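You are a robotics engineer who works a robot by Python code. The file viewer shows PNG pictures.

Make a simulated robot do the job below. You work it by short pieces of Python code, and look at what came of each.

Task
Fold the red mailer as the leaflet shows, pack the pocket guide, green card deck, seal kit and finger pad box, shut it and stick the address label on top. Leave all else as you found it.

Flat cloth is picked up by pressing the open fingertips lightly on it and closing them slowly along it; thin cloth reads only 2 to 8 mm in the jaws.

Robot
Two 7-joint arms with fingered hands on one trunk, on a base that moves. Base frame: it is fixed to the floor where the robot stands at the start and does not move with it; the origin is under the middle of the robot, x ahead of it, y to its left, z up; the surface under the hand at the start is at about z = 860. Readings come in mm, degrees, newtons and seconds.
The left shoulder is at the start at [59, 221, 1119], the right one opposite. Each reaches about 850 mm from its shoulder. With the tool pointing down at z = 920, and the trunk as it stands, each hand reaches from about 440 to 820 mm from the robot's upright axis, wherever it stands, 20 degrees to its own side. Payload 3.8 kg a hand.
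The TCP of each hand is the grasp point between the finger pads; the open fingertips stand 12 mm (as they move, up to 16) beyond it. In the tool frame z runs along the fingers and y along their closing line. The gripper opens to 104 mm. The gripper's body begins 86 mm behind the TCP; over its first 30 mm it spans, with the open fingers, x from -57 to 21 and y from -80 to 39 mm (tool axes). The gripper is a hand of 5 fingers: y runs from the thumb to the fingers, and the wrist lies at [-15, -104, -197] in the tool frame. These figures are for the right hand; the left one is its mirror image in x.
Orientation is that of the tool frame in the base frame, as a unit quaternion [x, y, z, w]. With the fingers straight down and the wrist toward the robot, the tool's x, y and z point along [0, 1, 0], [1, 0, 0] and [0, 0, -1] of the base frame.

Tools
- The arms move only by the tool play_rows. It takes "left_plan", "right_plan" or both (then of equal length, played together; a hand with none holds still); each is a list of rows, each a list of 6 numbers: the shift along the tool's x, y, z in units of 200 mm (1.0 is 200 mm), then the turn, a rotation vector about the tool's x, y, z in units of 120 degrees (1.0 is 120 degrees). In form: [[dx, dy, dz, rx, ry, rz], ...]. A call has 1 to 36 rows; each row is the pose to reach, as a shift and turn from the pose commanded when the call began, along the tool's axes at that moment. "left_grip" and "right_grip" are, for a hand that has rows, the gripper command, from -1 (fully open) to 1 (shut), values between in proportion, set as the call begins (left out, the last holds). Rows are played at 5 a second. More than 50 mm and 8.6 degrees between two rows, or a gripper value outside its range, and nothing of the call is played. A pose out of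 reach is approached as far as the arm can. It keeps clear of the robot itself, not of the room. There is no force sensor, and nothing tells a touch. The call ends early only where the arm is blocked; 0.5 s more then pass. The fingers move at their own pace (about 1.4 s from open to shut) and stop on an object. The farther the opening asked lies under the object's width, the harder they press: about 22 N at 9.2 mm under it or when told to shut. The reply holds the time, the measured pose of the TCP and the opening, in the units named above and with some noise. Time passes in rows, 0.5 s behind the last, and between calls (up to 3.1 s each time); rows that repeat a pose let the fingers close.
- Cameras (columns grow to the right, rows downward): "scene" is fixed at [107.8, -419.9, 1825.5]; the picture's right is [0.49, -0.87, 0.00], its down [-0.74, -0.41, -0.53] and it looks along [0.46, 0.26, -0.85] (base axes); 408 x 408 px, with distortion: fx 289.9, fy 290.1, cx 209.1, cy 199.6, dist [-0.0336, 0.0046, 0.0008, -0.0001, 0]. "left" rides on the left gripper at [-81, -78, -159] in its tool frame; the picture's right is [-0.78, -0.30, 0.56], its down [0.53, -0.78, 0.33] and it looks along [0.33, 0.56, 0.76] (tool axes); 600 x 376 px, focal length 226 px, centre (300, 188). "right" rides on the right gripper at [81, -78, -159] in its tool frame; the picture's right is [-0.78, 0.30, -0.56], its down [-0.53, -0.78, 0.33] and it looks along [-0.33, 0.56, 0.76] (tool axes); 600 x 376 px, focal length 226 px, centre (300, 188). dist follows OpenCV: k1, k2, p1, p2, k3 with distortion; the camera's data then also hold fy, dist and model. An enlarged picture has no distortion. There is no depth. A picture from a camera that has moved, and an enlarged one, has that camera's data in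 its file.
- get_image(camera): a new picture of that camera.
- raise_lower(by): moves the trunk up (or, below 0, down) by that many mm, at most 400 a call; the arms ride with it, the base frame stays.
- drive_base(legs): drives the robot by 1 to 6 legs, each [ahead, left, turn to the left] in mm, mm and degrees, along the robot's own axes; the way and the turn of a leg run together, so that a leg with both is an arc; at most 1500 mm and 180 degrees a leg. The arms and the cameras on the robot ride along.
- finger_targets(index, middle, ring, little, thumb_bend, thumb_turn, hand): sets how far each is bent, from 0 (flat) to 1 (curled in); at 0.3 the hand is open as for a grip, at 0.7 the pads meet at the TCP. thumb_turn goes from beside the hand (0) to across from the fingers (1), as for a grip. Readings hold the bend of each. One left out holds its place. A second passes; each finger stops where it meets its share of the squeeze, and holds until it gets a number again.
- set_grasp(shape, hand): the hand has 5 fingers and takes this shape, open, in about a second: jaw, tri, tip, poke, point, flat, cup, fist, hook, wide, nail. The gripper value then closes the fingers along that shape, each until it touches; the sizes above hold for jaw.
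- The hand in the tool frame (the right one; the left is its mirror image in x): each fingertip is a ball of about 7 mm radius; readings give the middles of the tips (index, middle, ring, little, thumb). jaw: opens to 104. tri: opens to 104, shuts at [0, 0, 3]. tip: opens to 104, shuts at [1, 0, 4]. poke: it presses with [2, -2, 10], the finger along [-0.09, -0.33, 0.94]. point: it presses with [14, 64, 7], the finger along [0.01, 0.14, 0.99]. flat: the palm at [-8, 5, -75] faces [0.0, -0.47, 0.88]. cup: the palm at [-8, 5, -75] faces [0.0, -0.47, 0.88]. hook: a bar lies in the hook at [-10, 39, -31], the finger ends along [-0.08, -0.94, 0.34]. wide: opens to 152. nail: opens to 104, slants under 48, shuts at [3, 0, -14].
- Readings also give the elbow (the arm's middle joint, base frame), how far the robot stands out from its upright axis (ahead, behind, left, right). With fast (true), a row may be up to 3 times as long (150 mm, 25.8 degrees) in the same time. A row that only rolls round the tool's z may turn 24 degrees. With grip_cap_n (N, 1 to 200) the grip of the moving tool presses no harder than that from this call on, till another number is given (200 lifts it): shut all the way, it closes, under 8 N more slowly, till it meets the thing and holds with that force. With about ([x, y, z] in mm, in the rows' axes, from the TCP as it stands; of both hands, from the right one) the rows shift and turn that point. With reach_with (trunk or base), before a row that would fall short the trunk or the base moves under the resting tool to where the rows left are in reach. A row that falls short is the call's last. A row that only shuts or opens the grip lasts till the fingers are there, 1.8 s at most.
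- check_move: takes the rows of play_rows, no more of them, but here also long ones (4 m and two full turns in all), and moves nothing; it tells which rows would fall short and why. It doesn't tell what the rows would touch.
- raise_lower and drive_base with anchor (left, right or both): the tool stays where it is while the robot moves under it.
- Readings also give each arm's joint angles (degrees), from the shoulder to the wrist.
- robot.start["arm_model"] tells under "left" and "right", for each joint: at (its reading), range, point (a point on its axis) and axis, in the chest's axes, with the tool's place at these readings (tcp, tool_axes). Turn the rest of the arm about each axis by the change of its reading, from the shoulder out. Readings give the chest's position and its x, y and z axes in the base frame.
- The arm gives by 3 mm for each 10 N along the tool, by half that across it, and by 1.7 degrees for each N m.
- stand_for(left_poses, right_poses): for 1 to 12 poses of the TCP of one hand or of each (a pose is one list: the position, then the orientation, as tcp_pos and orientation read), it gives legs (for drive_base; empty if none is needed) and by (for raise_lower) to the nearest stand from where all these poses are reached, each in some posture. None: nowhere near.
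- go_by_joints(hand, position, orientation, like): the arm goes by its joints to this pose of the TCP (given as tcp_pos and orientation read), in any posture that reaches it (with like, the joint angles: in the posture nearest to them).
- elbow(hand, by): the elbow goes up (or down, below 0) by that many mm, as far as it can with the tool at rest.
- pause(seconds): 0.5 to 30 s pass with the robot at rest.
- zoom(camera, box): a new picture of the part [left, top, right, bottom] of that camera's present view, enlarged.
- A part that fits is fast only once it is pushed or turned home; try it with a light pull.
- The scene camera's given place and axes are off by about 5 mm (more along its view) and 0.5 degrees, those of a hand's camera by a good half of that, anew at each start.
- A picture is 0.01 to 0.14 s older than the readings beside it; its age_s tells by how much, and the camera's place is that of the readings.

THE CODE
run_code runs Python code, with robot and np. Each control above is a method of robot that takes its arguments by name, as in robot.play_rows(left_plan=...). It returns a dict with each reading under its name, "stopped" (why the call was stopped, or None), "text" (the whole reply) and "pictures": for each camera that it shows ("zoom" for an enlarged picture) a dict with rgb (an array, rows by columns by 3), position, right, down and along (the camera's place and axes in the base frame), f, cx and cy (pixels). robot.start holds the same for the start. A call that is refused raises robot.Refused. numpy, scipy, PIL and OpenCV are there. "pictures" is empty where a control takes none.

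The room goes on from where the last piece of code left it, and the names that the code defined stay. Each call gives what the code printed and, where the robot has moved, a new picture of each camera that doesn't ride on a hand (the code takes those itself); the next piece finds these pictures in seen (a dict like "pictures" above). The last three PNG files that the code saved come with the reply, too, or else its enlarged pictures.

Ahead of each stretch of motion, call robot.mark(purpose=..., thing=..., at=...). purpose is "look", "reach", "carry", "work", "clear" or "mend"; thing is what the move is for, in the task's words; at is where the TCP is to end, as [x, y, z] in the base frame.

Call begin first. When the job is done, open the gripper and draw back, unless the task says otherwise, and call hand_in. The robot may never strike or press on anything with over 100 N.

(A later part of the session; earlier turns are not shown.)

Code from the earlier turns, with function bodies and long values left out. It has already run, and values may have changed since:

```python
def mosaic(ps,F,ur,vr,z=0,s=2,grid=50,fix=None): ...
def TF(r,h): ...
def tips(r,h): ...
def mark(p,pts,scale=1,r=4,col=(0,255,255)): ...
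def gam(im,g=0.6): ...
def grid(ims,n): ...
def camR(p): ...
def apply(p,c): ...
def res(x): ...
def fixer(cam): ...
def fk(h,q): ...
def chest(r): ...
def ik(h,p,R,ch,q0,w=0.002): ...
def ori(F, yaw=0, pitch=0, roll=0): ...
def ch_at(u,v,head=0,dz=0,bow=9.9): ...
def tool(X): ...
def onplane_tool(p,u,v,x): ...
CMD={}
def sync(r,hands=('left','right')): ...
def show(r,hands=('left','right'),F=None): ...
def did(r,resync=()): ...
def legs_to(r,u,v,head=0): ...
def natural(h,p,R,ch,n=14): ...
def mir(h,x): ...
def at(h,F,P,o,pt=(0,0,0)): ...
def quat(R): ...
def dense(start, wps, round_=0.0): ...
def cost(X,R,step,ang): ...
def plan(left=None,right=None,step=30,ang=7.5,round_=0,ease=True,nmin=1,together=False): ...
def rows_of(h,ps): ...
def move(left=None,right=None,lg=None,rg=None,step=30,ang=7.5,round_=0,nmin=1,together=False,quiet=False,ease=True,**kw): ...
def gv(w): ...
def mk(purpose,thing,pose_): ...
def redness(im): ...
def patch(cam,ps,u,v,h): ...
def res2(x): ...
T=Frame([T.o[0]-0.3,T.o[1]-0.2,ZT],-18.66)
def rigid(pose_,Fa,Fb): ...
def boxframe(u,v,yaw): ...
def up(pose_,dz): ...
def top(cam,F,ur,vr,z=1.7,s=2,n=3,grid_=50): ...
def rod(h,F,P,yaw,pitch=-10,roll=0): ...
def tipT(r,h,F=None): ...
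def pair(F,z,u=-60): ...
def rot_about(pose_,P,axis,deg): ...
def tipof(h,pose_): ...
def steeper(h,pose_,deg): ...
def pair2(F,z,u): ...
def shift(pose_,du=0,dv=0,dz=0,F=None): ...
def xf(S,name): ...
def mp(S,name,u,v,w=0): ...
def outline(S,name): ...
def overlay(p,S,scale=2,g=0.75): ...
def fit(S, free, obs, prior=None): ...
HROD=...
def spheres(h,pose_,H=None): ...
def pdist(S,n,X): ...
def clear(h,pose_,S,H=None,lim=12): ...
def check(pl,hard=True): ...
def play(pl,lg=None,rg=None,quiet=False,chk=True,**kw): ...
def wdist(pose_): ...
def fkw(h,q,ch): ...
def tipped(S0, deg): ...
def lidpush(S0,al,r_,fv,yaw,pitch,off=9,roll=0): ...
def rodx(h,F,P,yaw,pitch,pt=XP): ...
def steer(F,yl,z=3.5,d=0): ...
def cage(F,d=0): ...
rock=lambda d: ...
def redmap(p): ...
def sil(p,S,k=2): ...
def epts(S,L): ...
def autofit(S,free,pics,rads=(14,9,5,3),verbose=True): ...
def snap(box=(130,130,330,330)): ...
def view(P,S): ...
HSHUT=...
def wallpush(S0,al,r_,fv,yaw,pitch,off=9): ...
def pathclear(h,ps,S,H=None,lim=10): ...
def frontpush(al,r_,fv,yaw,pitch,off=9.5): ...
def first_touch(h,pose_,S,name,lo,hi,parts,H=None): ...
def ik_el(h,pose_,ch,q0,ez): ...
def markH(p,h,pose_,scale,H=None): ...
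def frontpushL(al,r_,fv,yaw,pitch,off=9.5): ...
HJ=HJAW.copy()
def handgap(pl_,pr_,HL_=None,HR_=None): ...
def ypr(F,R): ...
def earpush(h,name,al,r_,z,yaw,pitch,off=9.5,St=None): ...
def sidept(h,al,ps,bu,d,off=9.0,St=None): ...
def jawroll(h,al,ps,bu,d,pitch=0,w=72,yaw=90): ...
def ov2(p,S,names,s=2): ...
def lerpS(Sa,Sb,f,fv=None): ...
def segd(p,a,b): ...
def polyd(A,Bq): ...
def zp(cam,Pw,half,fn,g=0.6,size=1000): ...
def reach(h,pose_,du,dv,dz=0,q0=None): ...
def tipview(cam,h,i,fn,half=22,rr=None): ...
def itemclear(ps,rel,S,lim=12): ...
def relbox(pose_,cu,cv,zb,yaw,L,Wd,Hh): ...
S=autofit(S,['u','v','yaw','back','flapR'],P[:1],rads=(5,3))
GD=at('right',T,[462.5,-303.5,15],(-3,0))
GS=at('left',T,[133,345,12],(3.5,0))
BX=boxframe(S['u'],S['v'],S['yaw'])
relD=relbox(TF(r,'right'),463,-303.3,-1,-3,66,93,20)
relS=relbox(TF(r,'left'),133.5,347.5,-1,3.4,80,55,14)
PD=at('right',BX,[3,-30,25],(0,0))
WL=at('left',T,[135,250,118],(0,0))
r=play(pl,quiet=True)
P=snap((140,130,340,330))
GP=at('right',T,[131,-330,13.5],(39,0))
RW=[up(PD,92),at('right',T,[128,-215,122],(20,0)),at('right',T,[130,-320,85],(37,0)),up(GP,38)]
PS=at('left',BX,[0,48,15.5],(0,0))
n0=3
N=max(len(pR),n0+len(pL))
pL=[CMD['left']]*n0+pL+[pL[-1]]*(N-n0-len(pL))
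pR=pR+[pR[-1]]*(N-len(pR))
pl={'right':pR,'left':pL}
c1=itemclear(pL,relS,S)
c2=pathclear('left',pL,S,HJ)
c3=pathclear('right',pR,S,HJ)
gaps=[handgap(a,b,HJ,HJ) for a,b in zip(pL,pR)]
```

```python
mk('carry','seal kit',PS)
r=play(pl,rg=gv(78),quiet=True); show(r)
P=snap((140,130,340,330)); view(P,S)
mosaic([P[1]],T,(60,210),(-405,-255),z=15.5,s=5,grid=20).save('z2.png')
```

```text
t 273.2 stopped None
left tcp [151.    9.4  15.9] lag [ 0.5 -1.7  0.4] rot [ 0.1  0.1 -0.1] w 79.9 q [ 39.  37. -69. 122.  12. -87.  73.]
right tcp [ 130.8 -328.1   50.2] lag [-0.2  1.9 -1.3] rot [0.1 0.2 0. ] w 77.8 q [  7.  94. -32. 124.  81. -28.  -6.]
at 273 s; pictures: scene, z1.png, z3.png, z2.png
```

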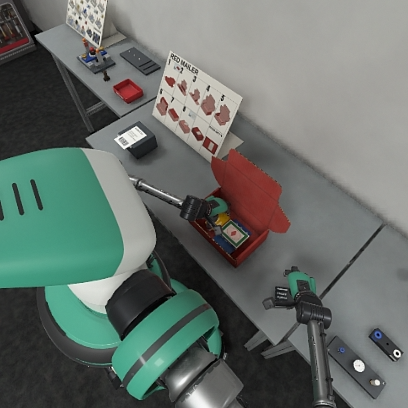

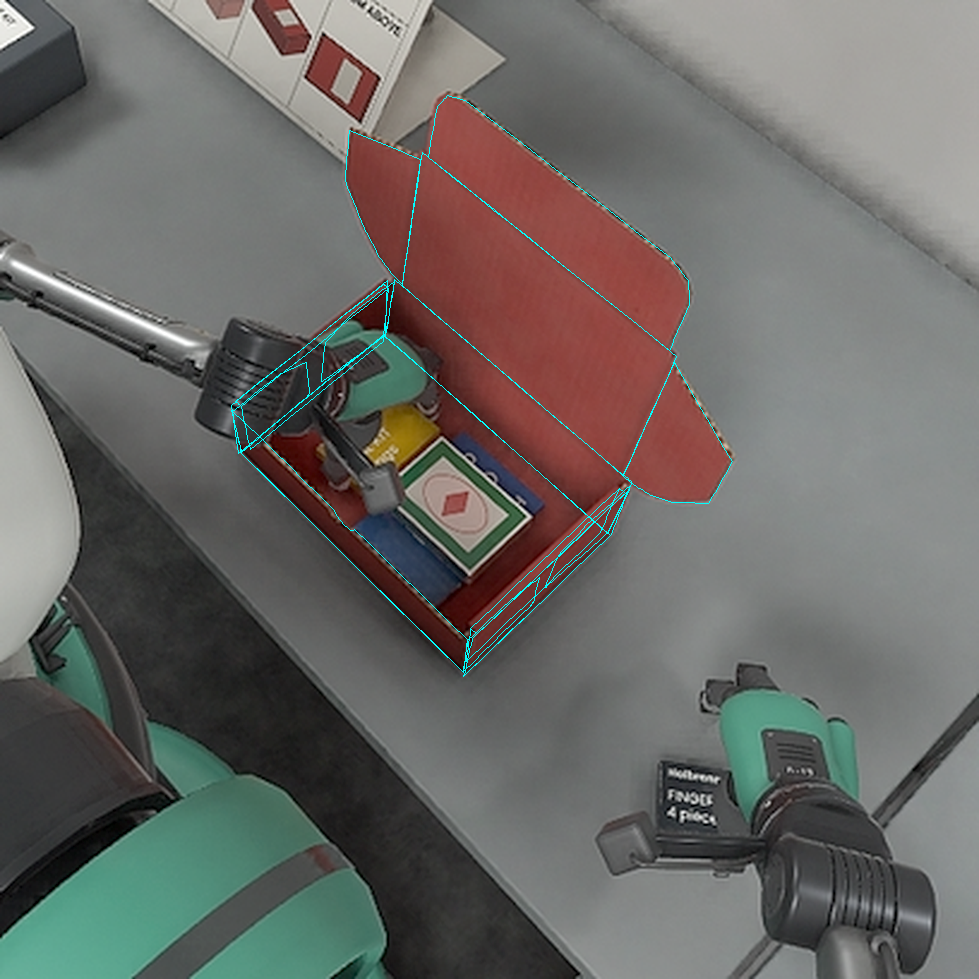

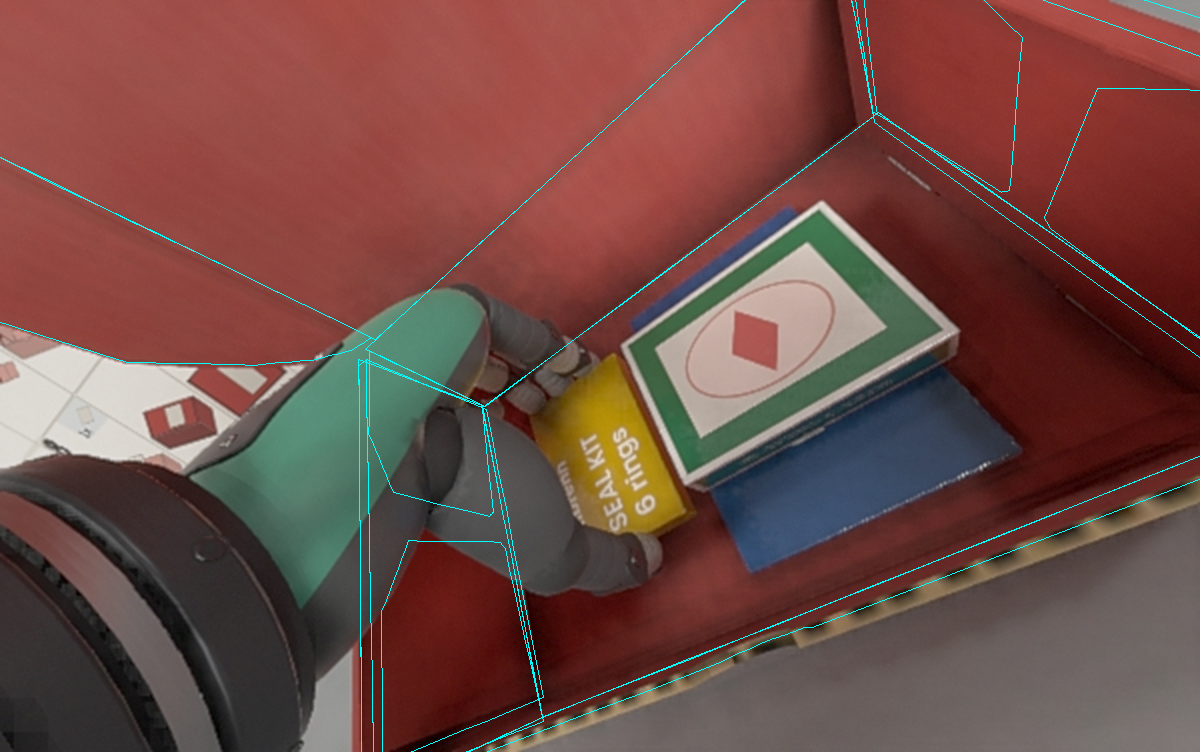

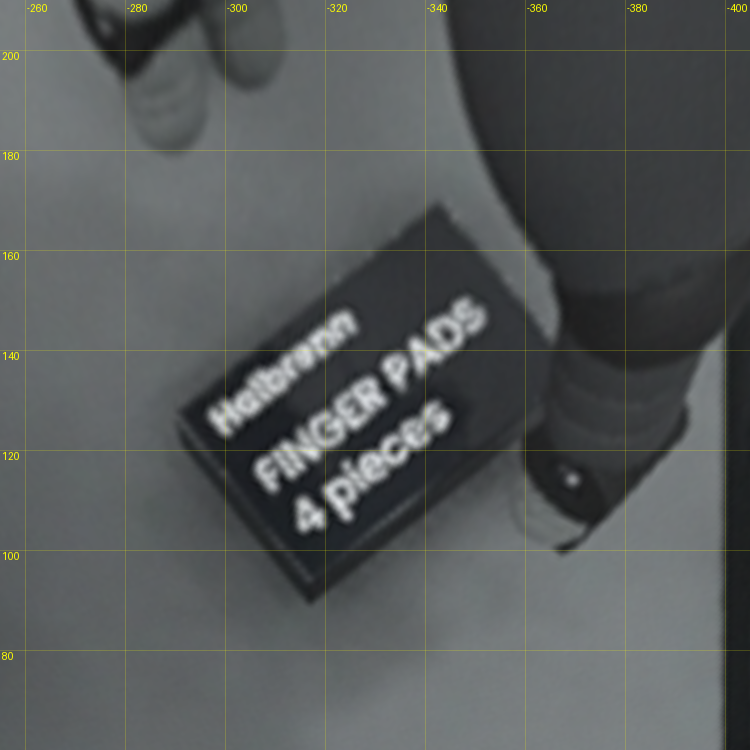

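```python
GP=at('right',T,[131,-330.5,14.5],(39,0))
pR=plan(right=[GP],step=14)['right']
o1=up(PS,98); o2=at('left',BX,[-5,150,135],(-25,3))
pL=[CMD['left']]+plan(left=[o1],step=36)['left']
N=max(len(pR),len(pL)); pR+= [pR[-1]]*(N-len(pR)); pL+=[pL[-1]]*(N-len(pL))
mk('reach','finger pad box',GP)
r=play({'right':pR,'left':pL},lg=gv(92),rg=gv(66),quiet=True)
def idx(h,Pt,yaw,pitch,roll=0,w=92,F=None):
    s=-1 if h=='left' else 1
    return at(h,F or BX,Pt,(s*yaw,pitch,s*roll),(7,w/2+7,4))
f0=idx('left',[40,195,142],70,8); 
pL=plan(left=[o2,f0],step=40,round_=30)['left']; print(len(pL),pathclear('left',pL,S,HJ,lim=15))
r=play({'right':[GP]*len(pL),'left':pL},rg=1,quiet=True); show(r); print(r['right_bend'],T.l(tips(r,'right')).round(1)[[0,1,4]])
```

```text
11 {}
t 277.3 stopped None
left tcp [177.8 210.4 139.2] lag [ 2.  -0.3  0.6] rot [-0.   0.  -0.3] w 92.9 q [ 40.  79. -43. 110. 115. -57. -54.]
right tcp [ 132.9 -329.    13.8] lag [ 1.9  1.5 -0.7] rot [0.1 0.2 0. ] w 37.8 q [  5.  88. -33. 120.  75. -28.  -7.]
[0.56, 0.56, 1.0, 1.0, 0.55, 1.0] [[ 146.6 -306.3   10.3]
 [ 157.9 -320.4    9. ]
 [ 110.6 -347.3   10.6]]
at 277 s; pictures: scene
```

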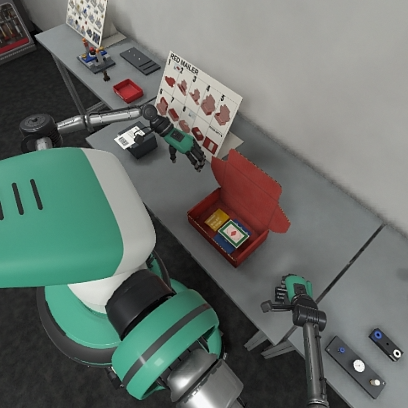

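```python
relP=relbox(TF(r,'right'),131.3,-330.2,-1,39,45,68,17)
PP=at('right',BX,[11,-30,42],(78,0)); PPh=up(PP,-6)
pR=plan(right=[up(GP,60),at('right',T,[125,-240,122],(55,0)),at('right',BX,[-8,-60,122],(74,0)),up(PP,55),up(PP,12),PP],step=36,round_=28)['right']
FLp=[(106,163,92,8,6),(80.5,165,92,8,6),(61,159.6,92,9,5),(46,150,91,10,3),(40,136,90,10,0),(41,118.8,88,10,0),(47,98,68,10,0),(55,76,48,10,0)]
FL=[idx('left',[a,b,138],yw,pt,rl) for a,b,yw,pt,rl in FLp]
f1=idx('left',[106,196,139],90,8,6)
pL=plan(left=[f1,FL[0]],step=20,round_=15,nmin=len(pR))['left']
def leafclear(h,ps,H):
    m=1e9
    for p_ in ps:
        X,rad=spheres(h,p_,H); L=T.l(X); d=np.hypot(np.maximum(0,(322+0.27*L[:,2]-L[:,0])*0.965),np.maximum(0,223-L[:,1]))-rad; m=min(m,d.min())
    return round(m)
HW=HJ.copy(); HW[:,1]+=np.where(HW[:,2]>-45,np.sign(HW[:,1])*10,np.where(HW[:,2]>-60,np.sign(HW[:,1])*5,0))
print(len(pR),len(pL),itemclear(pR,relP,S),pathclear('right',pR+[PPh],S,HSHUT,lim=25),pathclear('left',pL,S,HW),leafclear('left',pL,HW))
for p_,al,(bk,ld) in zip(FL,(2,10,30,50,70,90,112,135),[(84,1),(88,2),(89,2),(89,1),(87,1),(84,0),(83,-4),(83,-10)]):
    print(al,BX.l(p_[0]).round(),clear('left',p_,dict(S,flapL=al,back=bk,lid=ld),HW,lim=8),handgap(p_,PPh,HW,HSHUT))
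print(check({'right':pR,'left':pL},False),check(plan(left=[f1]+FL,step=30),False))
print(BX.l(spheres('left',FL[0],HW)[0][:5]).round())
```

```text
13 13 {} {'table': (23.7, 0, 0), 'lid': (13.0, 33, 13), 'back': (17.4, 16, 13), 'base': (23.2, 0, 13)} {'flapL': (7.4, 1, 5)} 51
2 [114. 216. 134.] {} 162.0
10 [ 89. 218. 134.] {'flapL': (2.9, 1)} 158.0
30 [ 69. 212. 133.] {'flapL': (1.9, 1)} 149.0
50 [ 54. 203. 132.] {'flapL': (-0.5, 1)} 137.0
70 [ 47. 189. 133.] {'flapL': (-2.1, 1)} 123.0
90 [ 46. 172. 133.] {'lid': (7.6, 15), 'flapL': (-3.3, 1)} 107.0
112 [ 34. 150. 133.] {'lid': (7.2, 15), 'flapL': (-3.3, 1)} 89.0
135 [ 25. 120. 133.] {'flapL': (-0.1, 11)} 70.0
True True
[[107. 163. 138.]
 [108. 160. 152.]
 [111. 161. 175.]
 [113. 177. 192.]
 [115. 195. 208.]]
at 277 s; pictures: scene
```

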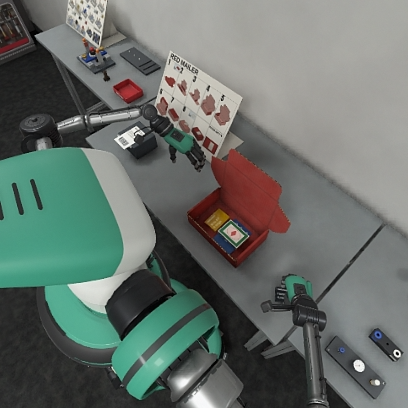

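```python
mk('carry','finger pad box',PP)
r=play({'right':pR+[PPh],'left':pL+[pL[-1]]},quiet=True); show(r)
P=snap((140,130,340,330)); S=autofit(S,['u','v','yaw','back'],P,rads=(5,3)); view(P,S)
```

```text
t 280.6 stopped None
left tcp [262.2 181.3 133.6] lag [-0.   0.7 -0.3] rot [0.  0.3 0. ] w 92.9 q [ 61.  45. -50.  70. 108. -90. -71.]
right tcp [163.5 -65.2  39.5] lag [0.9 1.5 3.5] rot [ 0.2 -0.1 -0. ] w 38.5 q [ 38.  35. -51. 107.  67. -68. -29.]
n 472 med 1.04 {'u': (150.0, 0.2), 'v': (-34.0, 0.2), 'yaw': (0.7, 0.1), 'back': (84.2, 0.1)}
at 281 s; pictures: scene, z1.png, z2.png, z3.png
```

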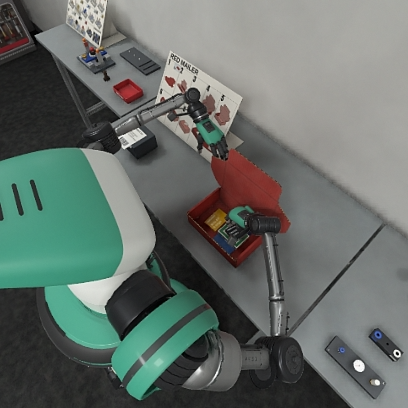

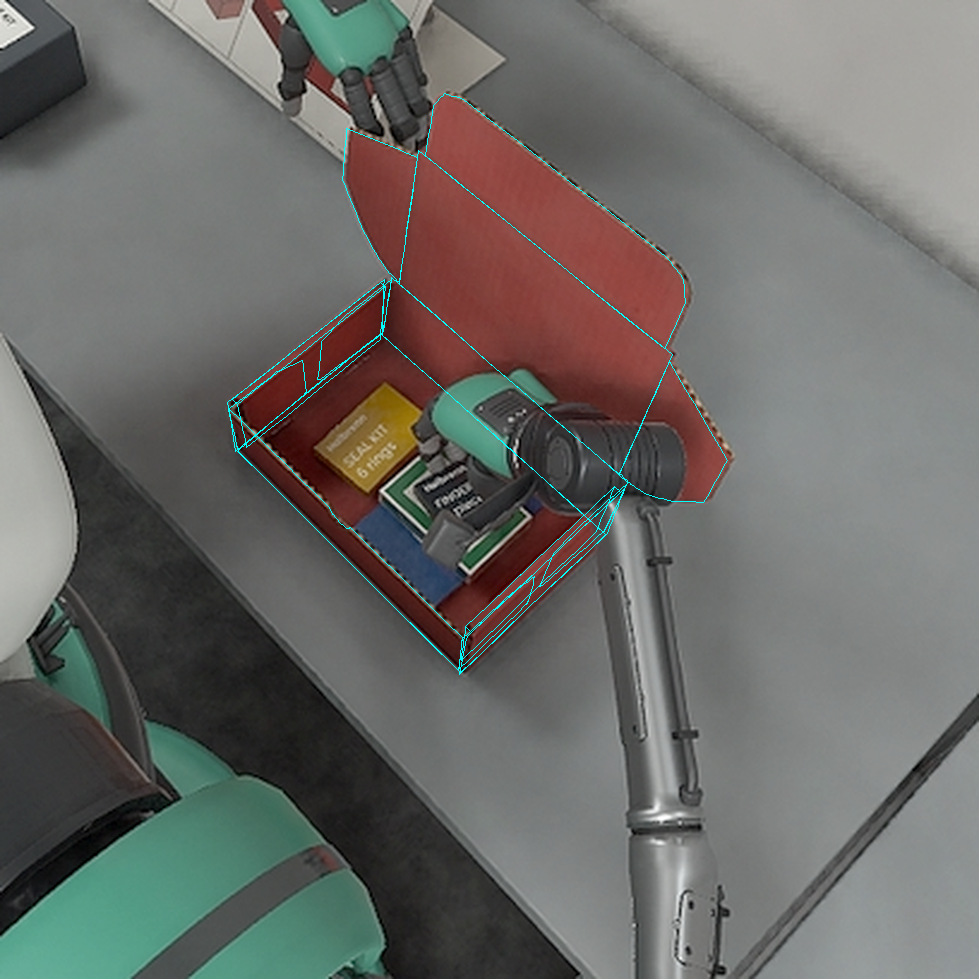

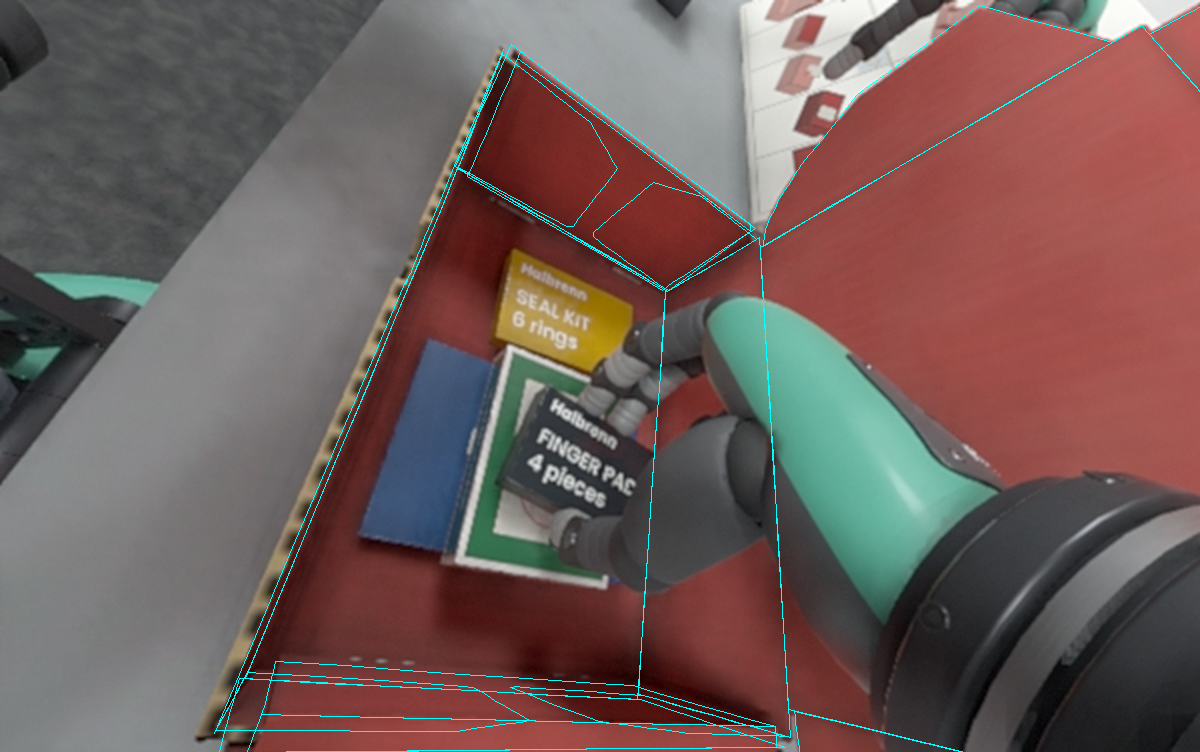

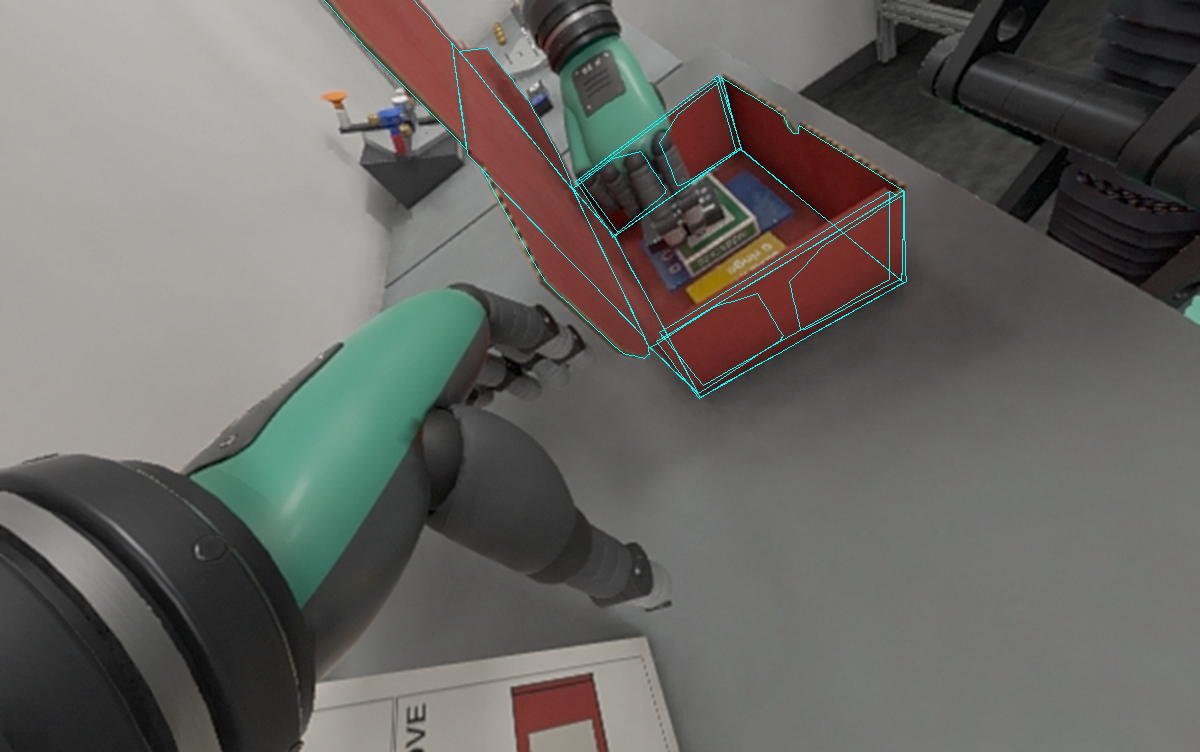

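```python
BX=boxframe(S['u']+0.5,S['v']-0.8,S['yaw'])
FL=[idx('left',[a,b,134],yw,pt,rl) for a,b,yw,pt,rl in FLp]
pL=plan(left=FL[1:6],step=16,round_=8)['left']; PPh=up(PPh,-2.5)
mk('work','mailer left lid flap',FL[5])
r=play({'left':pL,'right':[PPh]*len(pL)},quiet=True); show(r); print(BX.l(tips(r,'left')).round())
P=snap((140,130,340,330)); S=autofit(dict(S,flapL=90),['u','v','yaw','back','lid','flapL'],P,rads=(9,5,3)); view(P,S)
```

```text
t 282.7 stopped None
left tcp [193.5 140.5 130. ] lag [-1.1  2.8  1.3] rot [ 0. -0.  0.] w 90.3 q [ 47.  60. -46. 100. 110. -71. -62.]
right tcp [163.9 -64.6  38.5] lag [1.3 2.2 5. ] rot [ 0.1 -0.1  0.1] w 38.7 q [ 38.  35. -51. 106.  67. -68. -29.]
[[ 40. 119. 137.]
 [ 58. 126. 134.]
 [ 74. 124. 138.]
 [ 90. 127. 156.]
 [ 43. 228. 118.]]
n 483 med 1.26 {'u': (146.5, 0.1), 'v': (-35.2, 0.2), 'yaw': (3.1, 0.1), 'back': (85.9, 0.4), 'lid': (5.9, 0.6), 'flapL': (90.2, 0.6)}
at 283 s; pictures: scene, z1.png, z2.png, z3.png
```

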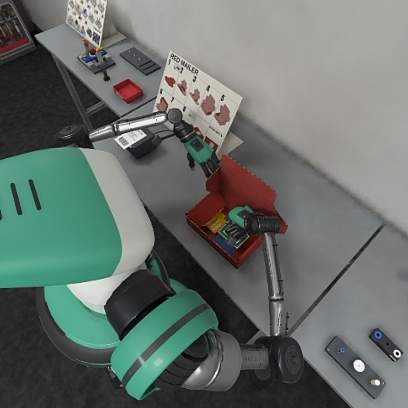

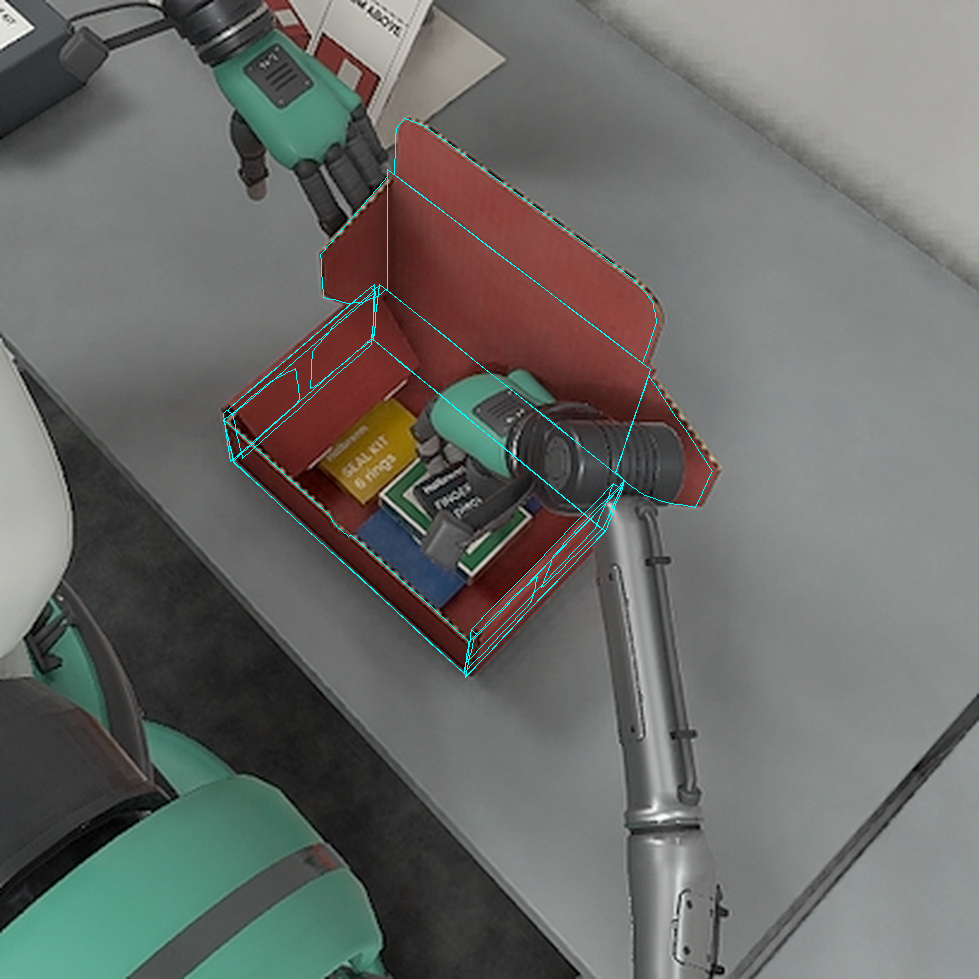

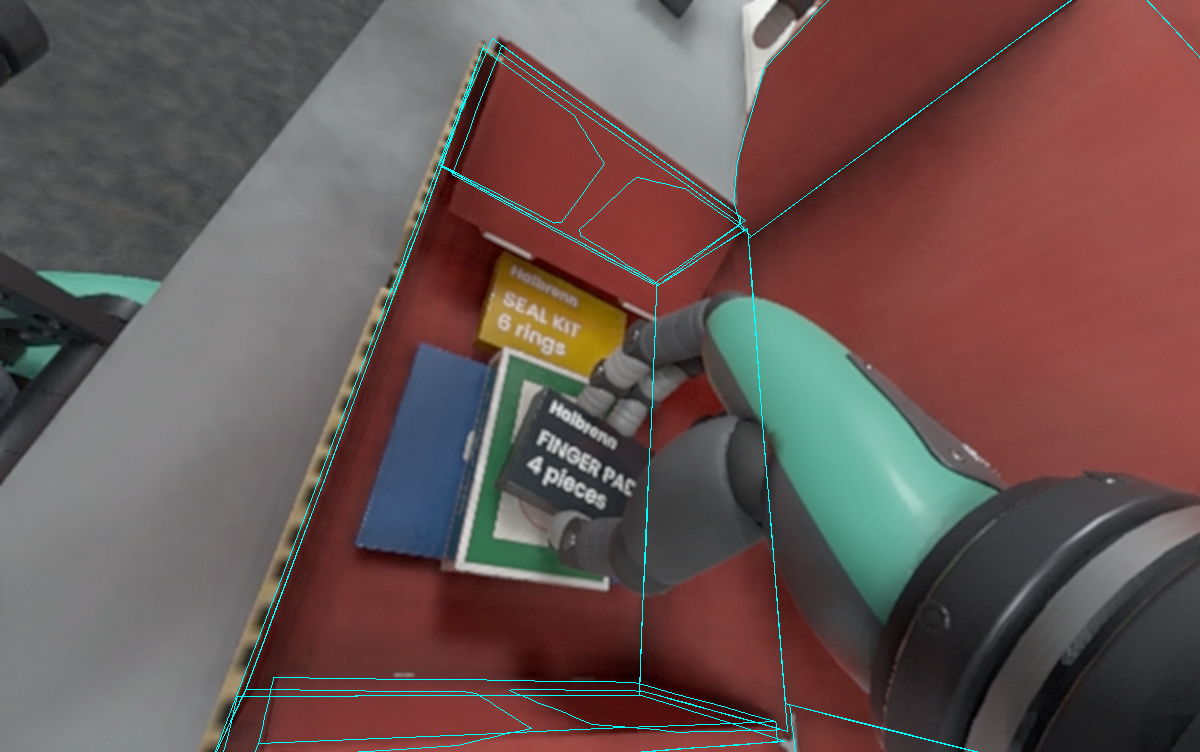

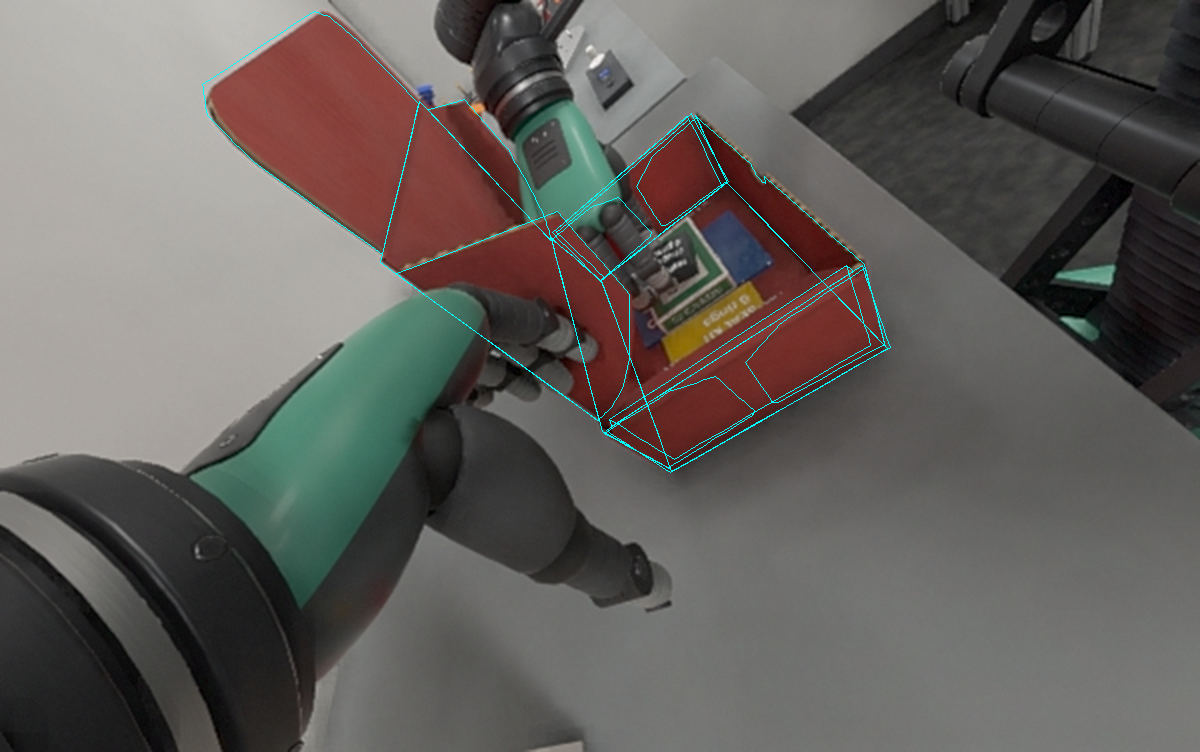

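```python
Z1=zp('scene',mp(S,'base',0,110,50),32,'z1.png',g=0.6); Z2=zp('right',mp(S,'base',20,110,50),85,'z2.png',g=0.6,size=1200); Z3=zp('left',mp(S,'base',40,116,75),70,'z3.png',g=0.6,size=1200)
```

```text
at 283 s; pictures: z1.png, z2.png, z3.png
```

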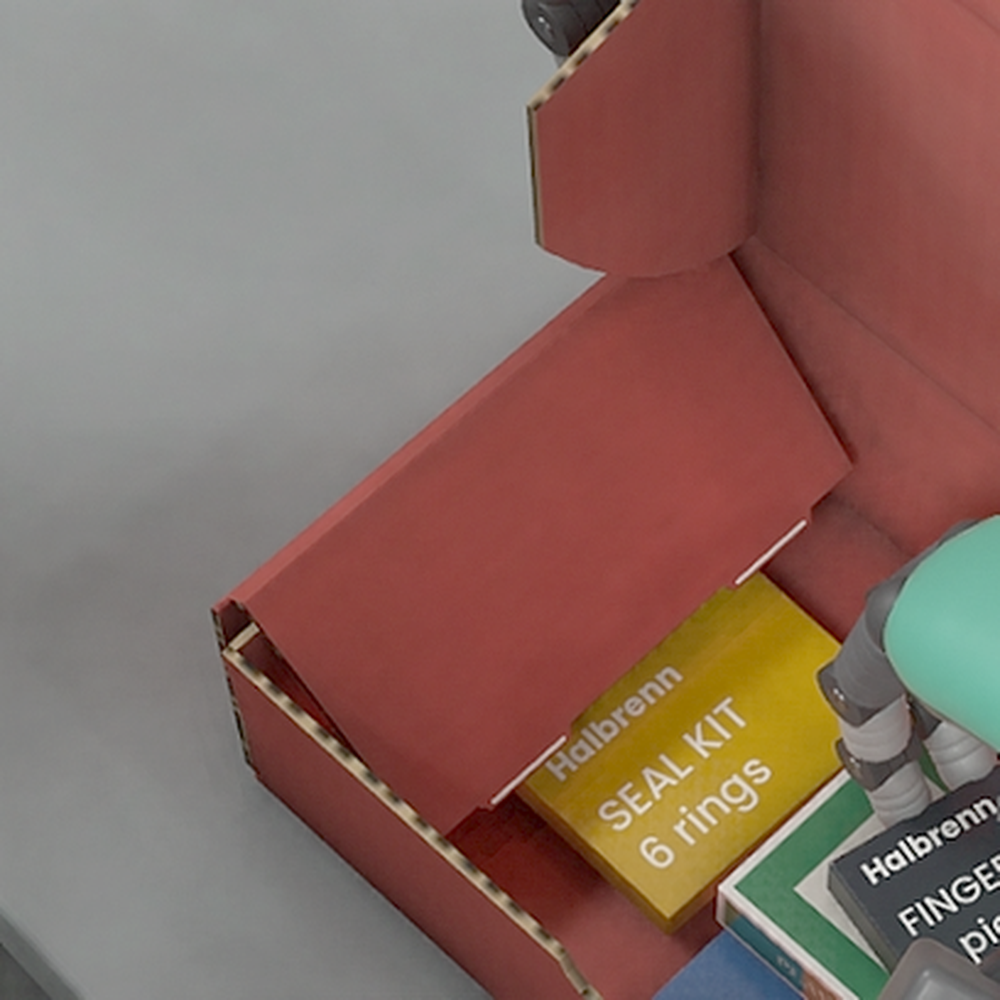

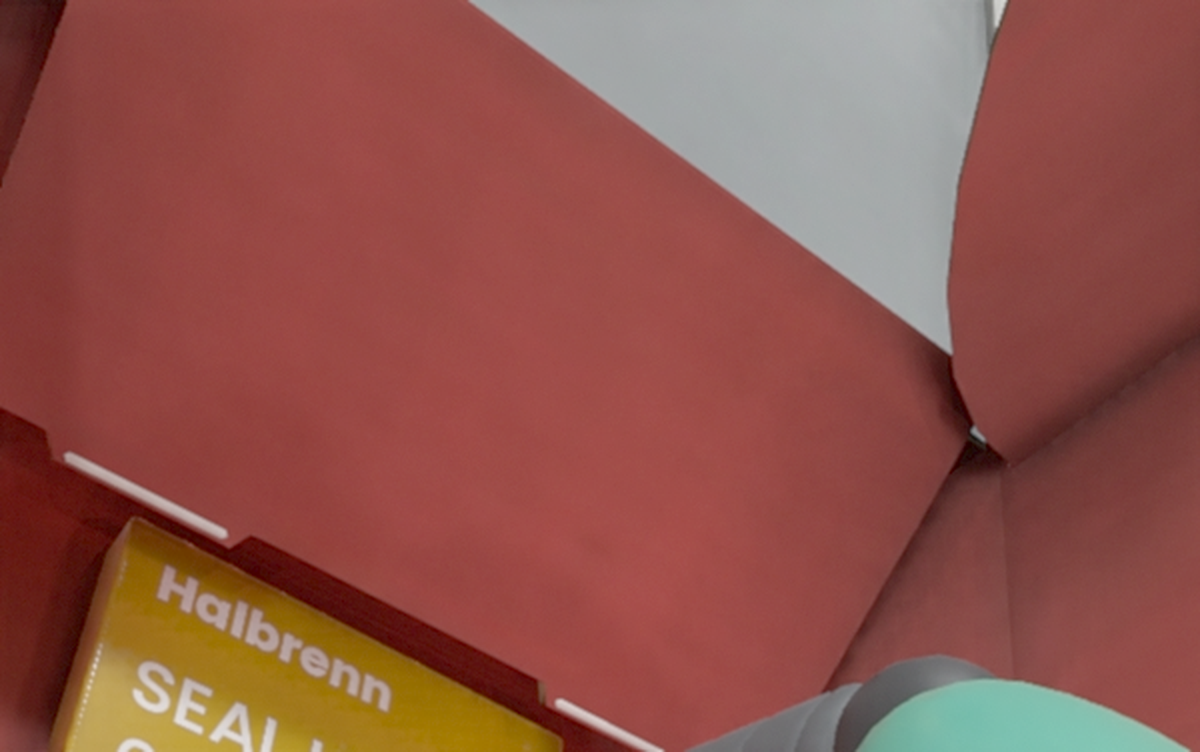

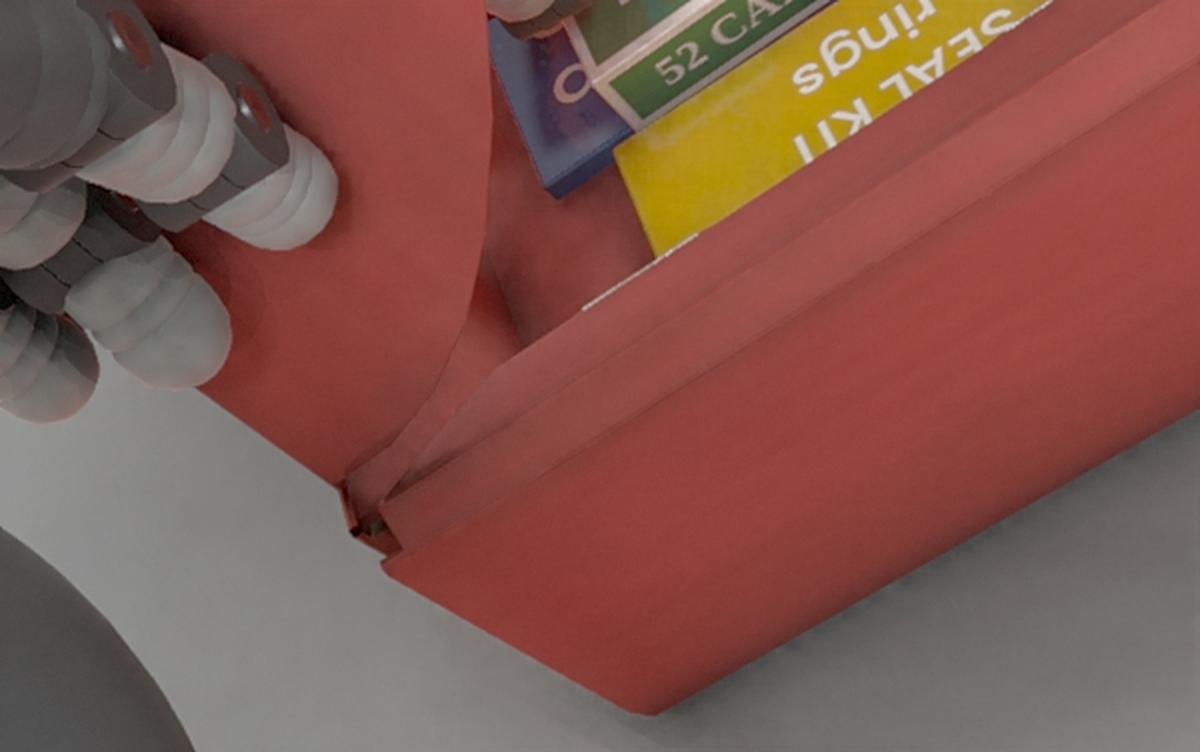

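```python
S['innerL']=138; S['sideL']=87
BX=boxframe(S['u']+0.5,S['v']-0.5,S['yaw']); print(BX.l(tips(r,'left')).round())
FL2=[idx('left',[a,b,135],yw,10,0) for a,b,yw in [(45,106,78),(49,93,64),(53,80,52),(56,73,46)]]
for p_,al,(bk,ld) in zip(FL2,(103,117,128,134),[(84,0),(83,-3),(83,-7),(83,-10)]):
    print(al,BX.l(p_[0]).round(),clear('left',p_,dict(S,flapL=al,back=bk,lid=ld),HW,lim=8),handgap(p_,PPh,HW,HSHUT))
mk('work','mailer left lid flap',FL2[-1])
r=move(left=FL2,step=12,ang=6,round_=6,quiet=True); show(r); print(BX.l(tips(r,'left')).round())
P=snap((140,130,340,330)); S=autofit(dict(S,flapL=130,back=83,lid=-8),['u','v','yaw','back','lid'],P,rads=(14,9,5,3)); view(P,S)
```

```text
[[ 48. 118. 137.]
 [ 67. 124. 134.]
 [ 83. 121. 138.]
 [ 99. 124. 156.]
 [ 56. 226. 118.]]
103 [ 41. 159. 130.] {'lid': (2.3, 15), 'flapL': (-6.6, 11)} 97.0
117 [ 32. 144. 130.] {'lid': (3.5, 15), 'flapL': (-5.9, 11)} 86.0
128 [ 26. 126. 130.] {'lid': (8.0, 15), 'flapL': (-5.6, 1)} 75.0
134 [ 24. 116. 130.] {'flapL': (-4.2, 1)} 69.0
t 285.0 stopped None
left tcp [163.2  83.  131. ] lag [-1.8  1.7  1.3] rot [-0.4  0.2 -0.1] w 91.9 q [ 41.  69. -51. 132.  58. -47.  18.]
right tcp [165.8 -66.4  39.4] lag [3.1 0.4 5.9] rot [ 0.  -0.2 -0.1] w 38.1 q [ 38.  35. -51. 106.  67. -68. -29.]
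[[ 56.  75. 137.]
 [ 67.  88. 136.]
 [ 78.  99. 139.]
 [ 88. 113. 157.]
 [-14. 155. 118.]]
n 597 med 1.23 {'u': (151.0, 0.1), 'v': (-36.6, 0.1), 'yaw': (0.6, 0.1), 'back': (76.5, 0.8), 'lid': (5.5, 1.1)}
at 285 s; pictures: scene, z1.png, z2.png, z3.png
```

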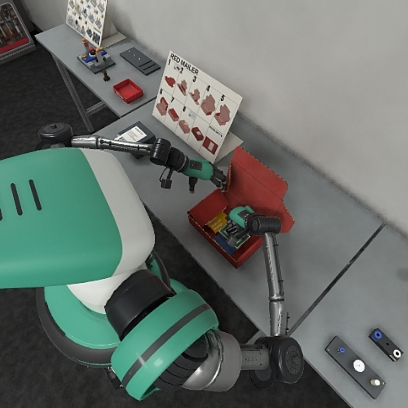

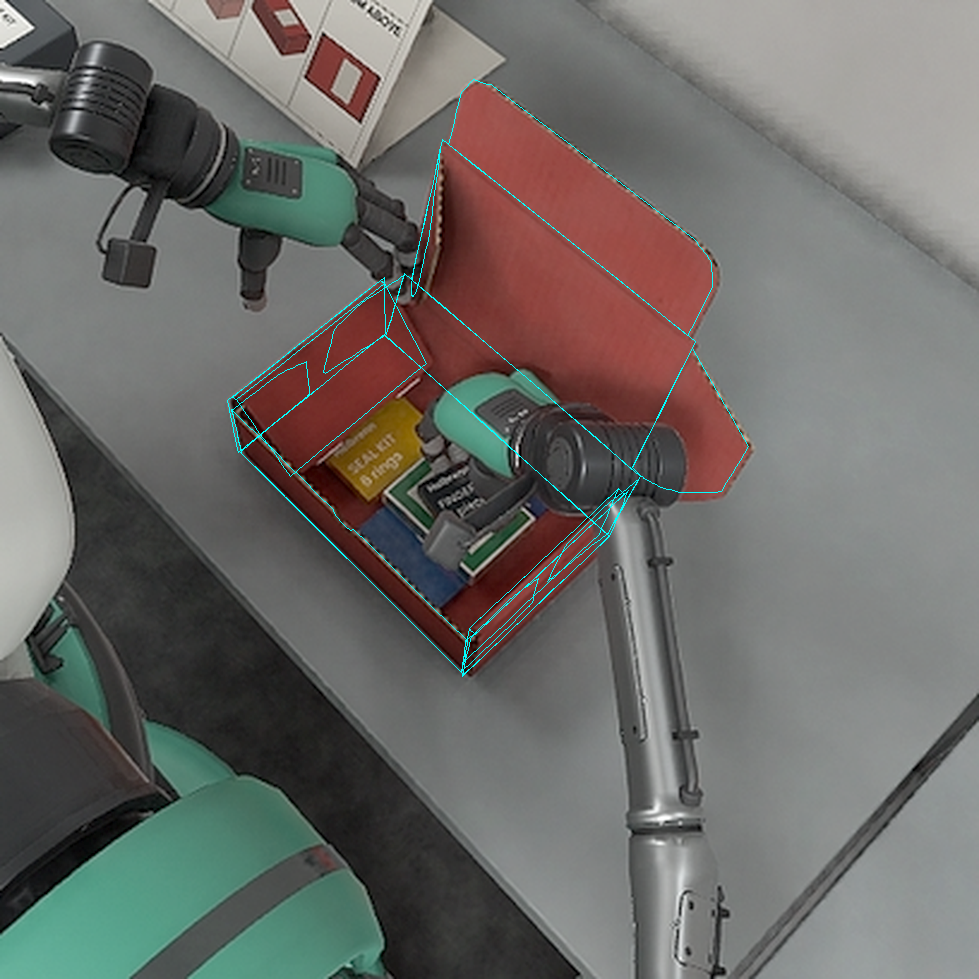

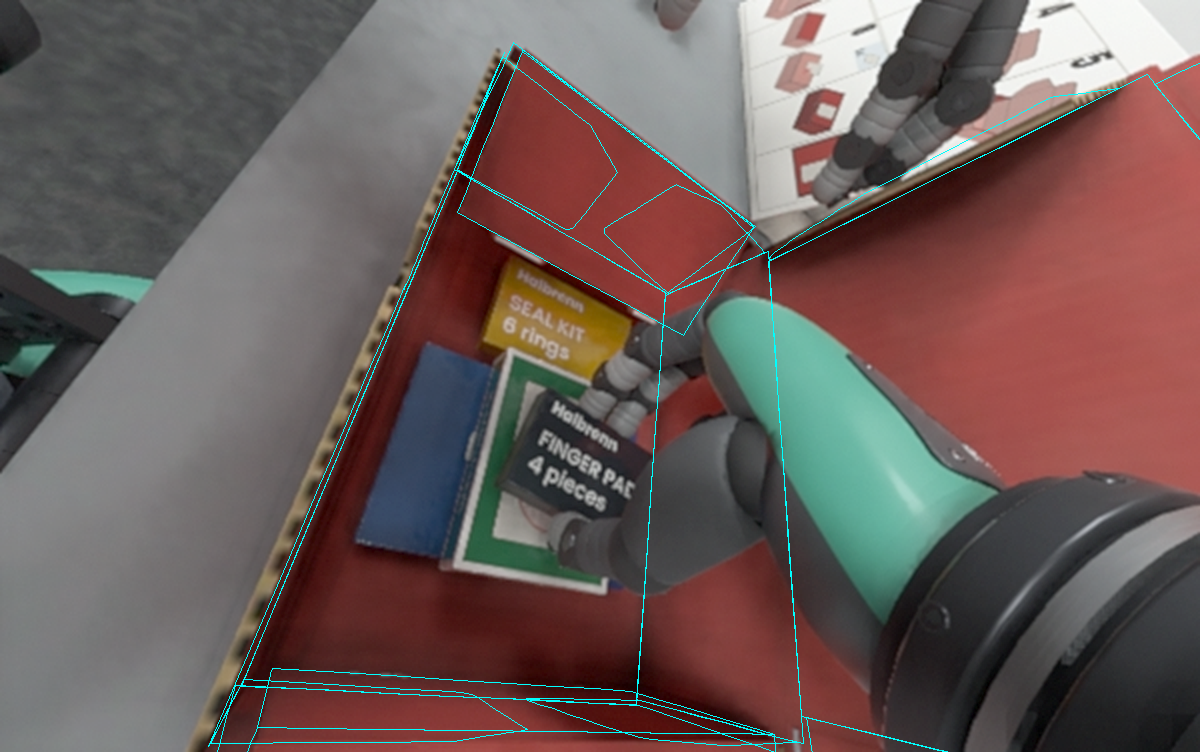

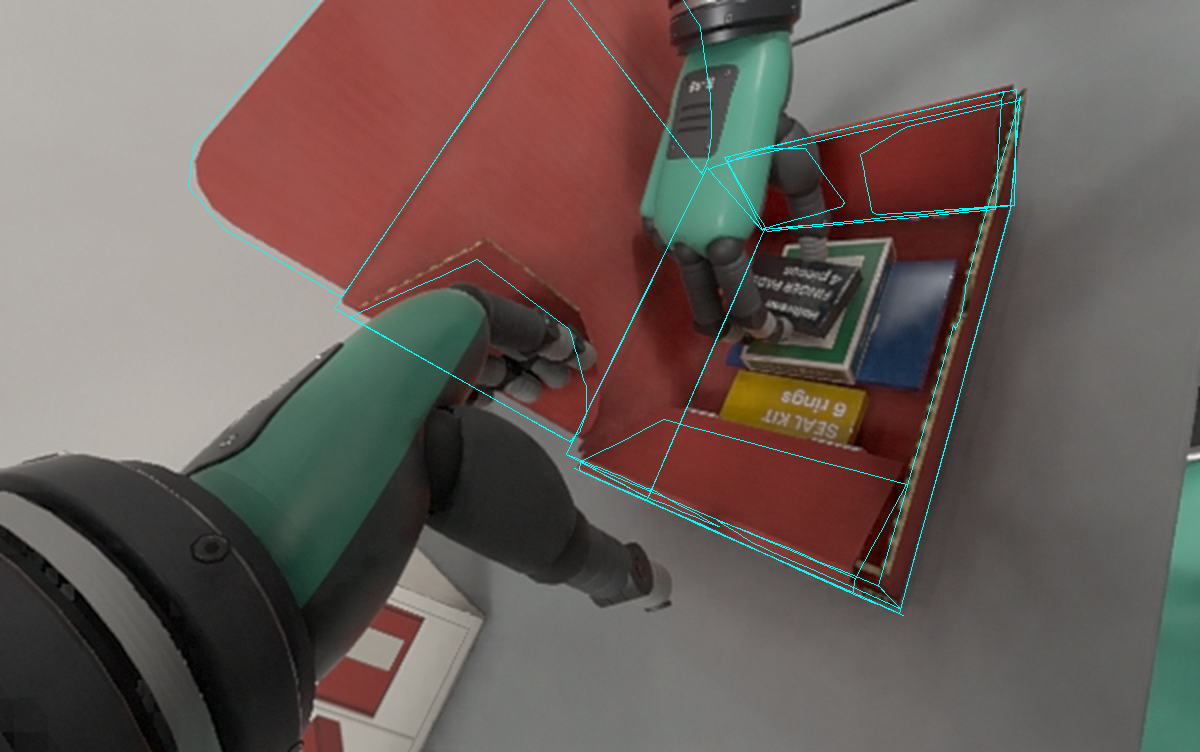

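```python
S.update(back=84,lid=0,flapL=89,innerL=140); BX=boxframe(S['u'],S['v'],S['yaw'])
HC=HSHUT.copy(); HC[:,1]+=np.where(HC[:,2]>-45,np.sign(HC[:,1])*8,0)
print(HSHUT[:5])
HS=at('left',BX,[19,-27,57],(-62,0,-6))
print(clear('left',HS,S,HC,lim=20),BX.l(spheres('left',HS,HC)[0][[0,5,10,15]]).round())
HT=HJ.copy(); HT[10:17]=HROD[9:16] if False else HT[10:17]
print(np.c_[np.arange(len(HJ)),HJ][10:26])
```

```text
[[  6.    7.5   3.7   7. ]
 [  6.   15.   -7.    8.5]
 [  6.   25.  -29.    9.5]
 [  6.   27.  -50.    9. ]
 [  6.   27.  -70.   12. ]]
{'back': (9.7, 16), 'lid': (-1.2, 33), 'flapL': (19.6, 38)} [[ 21. -44.  54.]
 [ 36. -36.  52.]
 [ 50. -28.  50.]
 [ 65. -23.  65.]]
[[  10.   -27.    43.     3.7    7. ]
 [  11.   -27.    48.   -10.     8.5]
 [  12.   -27.    50.   -33.     9.5]
 [  13.   -27.    41.   -52.     9. ]
 [  14.   -27.    31.   -70.    12. ]
 [  15.   -42.    41.   -13.     7. ]
 [  16.   -42.    42.   -40.     9. ]
 [  17.     0.   -44.     3.5    7.5]
 [  18.     0.   -48.   -16.     9. ]
 [  19.     0.   -40.   -44.    12. ]
 [  20.     0.   -30.   -70.    18. ]
 [  21.     8.    25.   -75.    16. ]
 [  22.     8.     1.9  -91.5   16. ]
 [  23.     8.   -21.2 -108.    16. ]
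 [  24.     8.   -45.  -125.    16. ]
 [  25.    -9.    25.   -75.    16. ]]
at 285 s; pictures: none, as the robot has not moved
```

```python
HS=at('left',BX,[16,-27,57.5],(-62,0,-6)); HSp=up(HS,-5.5)
LW=[idx('left',[22,120,140],52,8),at('left',BX,[-45,95,135],(-55,2)),at('left',BX,[-28,15,118],(-60,0,-4)),up(shift(HS,du=-8),32),up(HS,6)]
pL=plan(left=LW,step=26,round_=22)['left']
RW=[shift(up(PPh,80),du=-10),at('right',BX,[-5,-185,135],(80,3)),idx('right',[40,-198,142],85,8,3,w=60),idx('right',[98,-196,139],88,8,5,w=60),idx('right',[97,-162,138],88,8,5,w=60)]
pR=[up(PPh,6)]+plan(right=RW,step=36,round_=20)['right']
N=max(len(pL),len(pR)); print(len(pL),len(pR)); pL=pL+[pL[-1]]*(N-len(pL)); pR=pR+[pR[-1]]*(N-len(pR))
H60=HJ.copy(); H60[:,1]-=np.where(HJ[:,2]>-45,np.sign(HJ[:,1])*6,0)
print(pathclear('left',pL[2:],S,HJ),pathclear('left',pL[5:],S,HC),pathclear('right',pR,S,H60),[int(handgap(a,b,HJ if i<5 else HC,H60)) for i,(a,b) in enumerate(zip(pL,pR))])
FRp=[(73,159,88,8,5),(57,151.7,86,9,4),(45.8,139,84,10,2),(40,123,80,10,0),(41,110,72,10,0),(45.5,97,60,10,0),(56,81,44,10,0)]
FR=[idx('right',[a,-b,138],yw,pt,rl,w=60) for a,b,yw,pt,rl in FRp]
for p_,al in zip(FR,(25,45,65,85,100,115,135)): print(al,BX.l(p_[0]).round(),clear('right',p_,dict(S,flapR=al,back=84,lid=1 if al<90 else -(al-90)/7),H60,lim=6),handgap(HSp,p_,HC,H60),clear('left',HSp,dict(S,flapR=al),HC,lim=20).get('flapR'))
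print(check({'left':pL,'right':pR},False))
```

```text
13 13
{'flapL': (-3.4, 16, 1), 'back': (3.2, 15, 10), 'lid': (1.1, 16, 10)} {'lid': (2.4, 33, 7)} {'flapR': (5.9, 2, 12)} [82, 94, 76, 67, 81, 106, 116, 128, 137, 146, 141, 120, 107]
25 [  79. -196.  136.] {'flapR': (-5.1, 2)} 95.0 None
45 [  61. -189.  136.] {'flapR': (-4.8, 2)} 83.0 None
65 [  49. -177.  135.] {'flapR': (-4.0, 1)} 69.0 None
85 [  40. -161.  136.] {'flapR': (-3.3, 1)} 53.0 None
100 [  36. -147.  136.] {'flapR': (-2.7, 1)} 41.0 None
115 [  33. -133.  136.] {'flapR': (-2.0, 1)} 30.0 None
135 [  34. -112.  136.] {'flapR': (-0.9, 1)} 22.0 (12.7, 21)
True
at 285 s; pictures: scene
```

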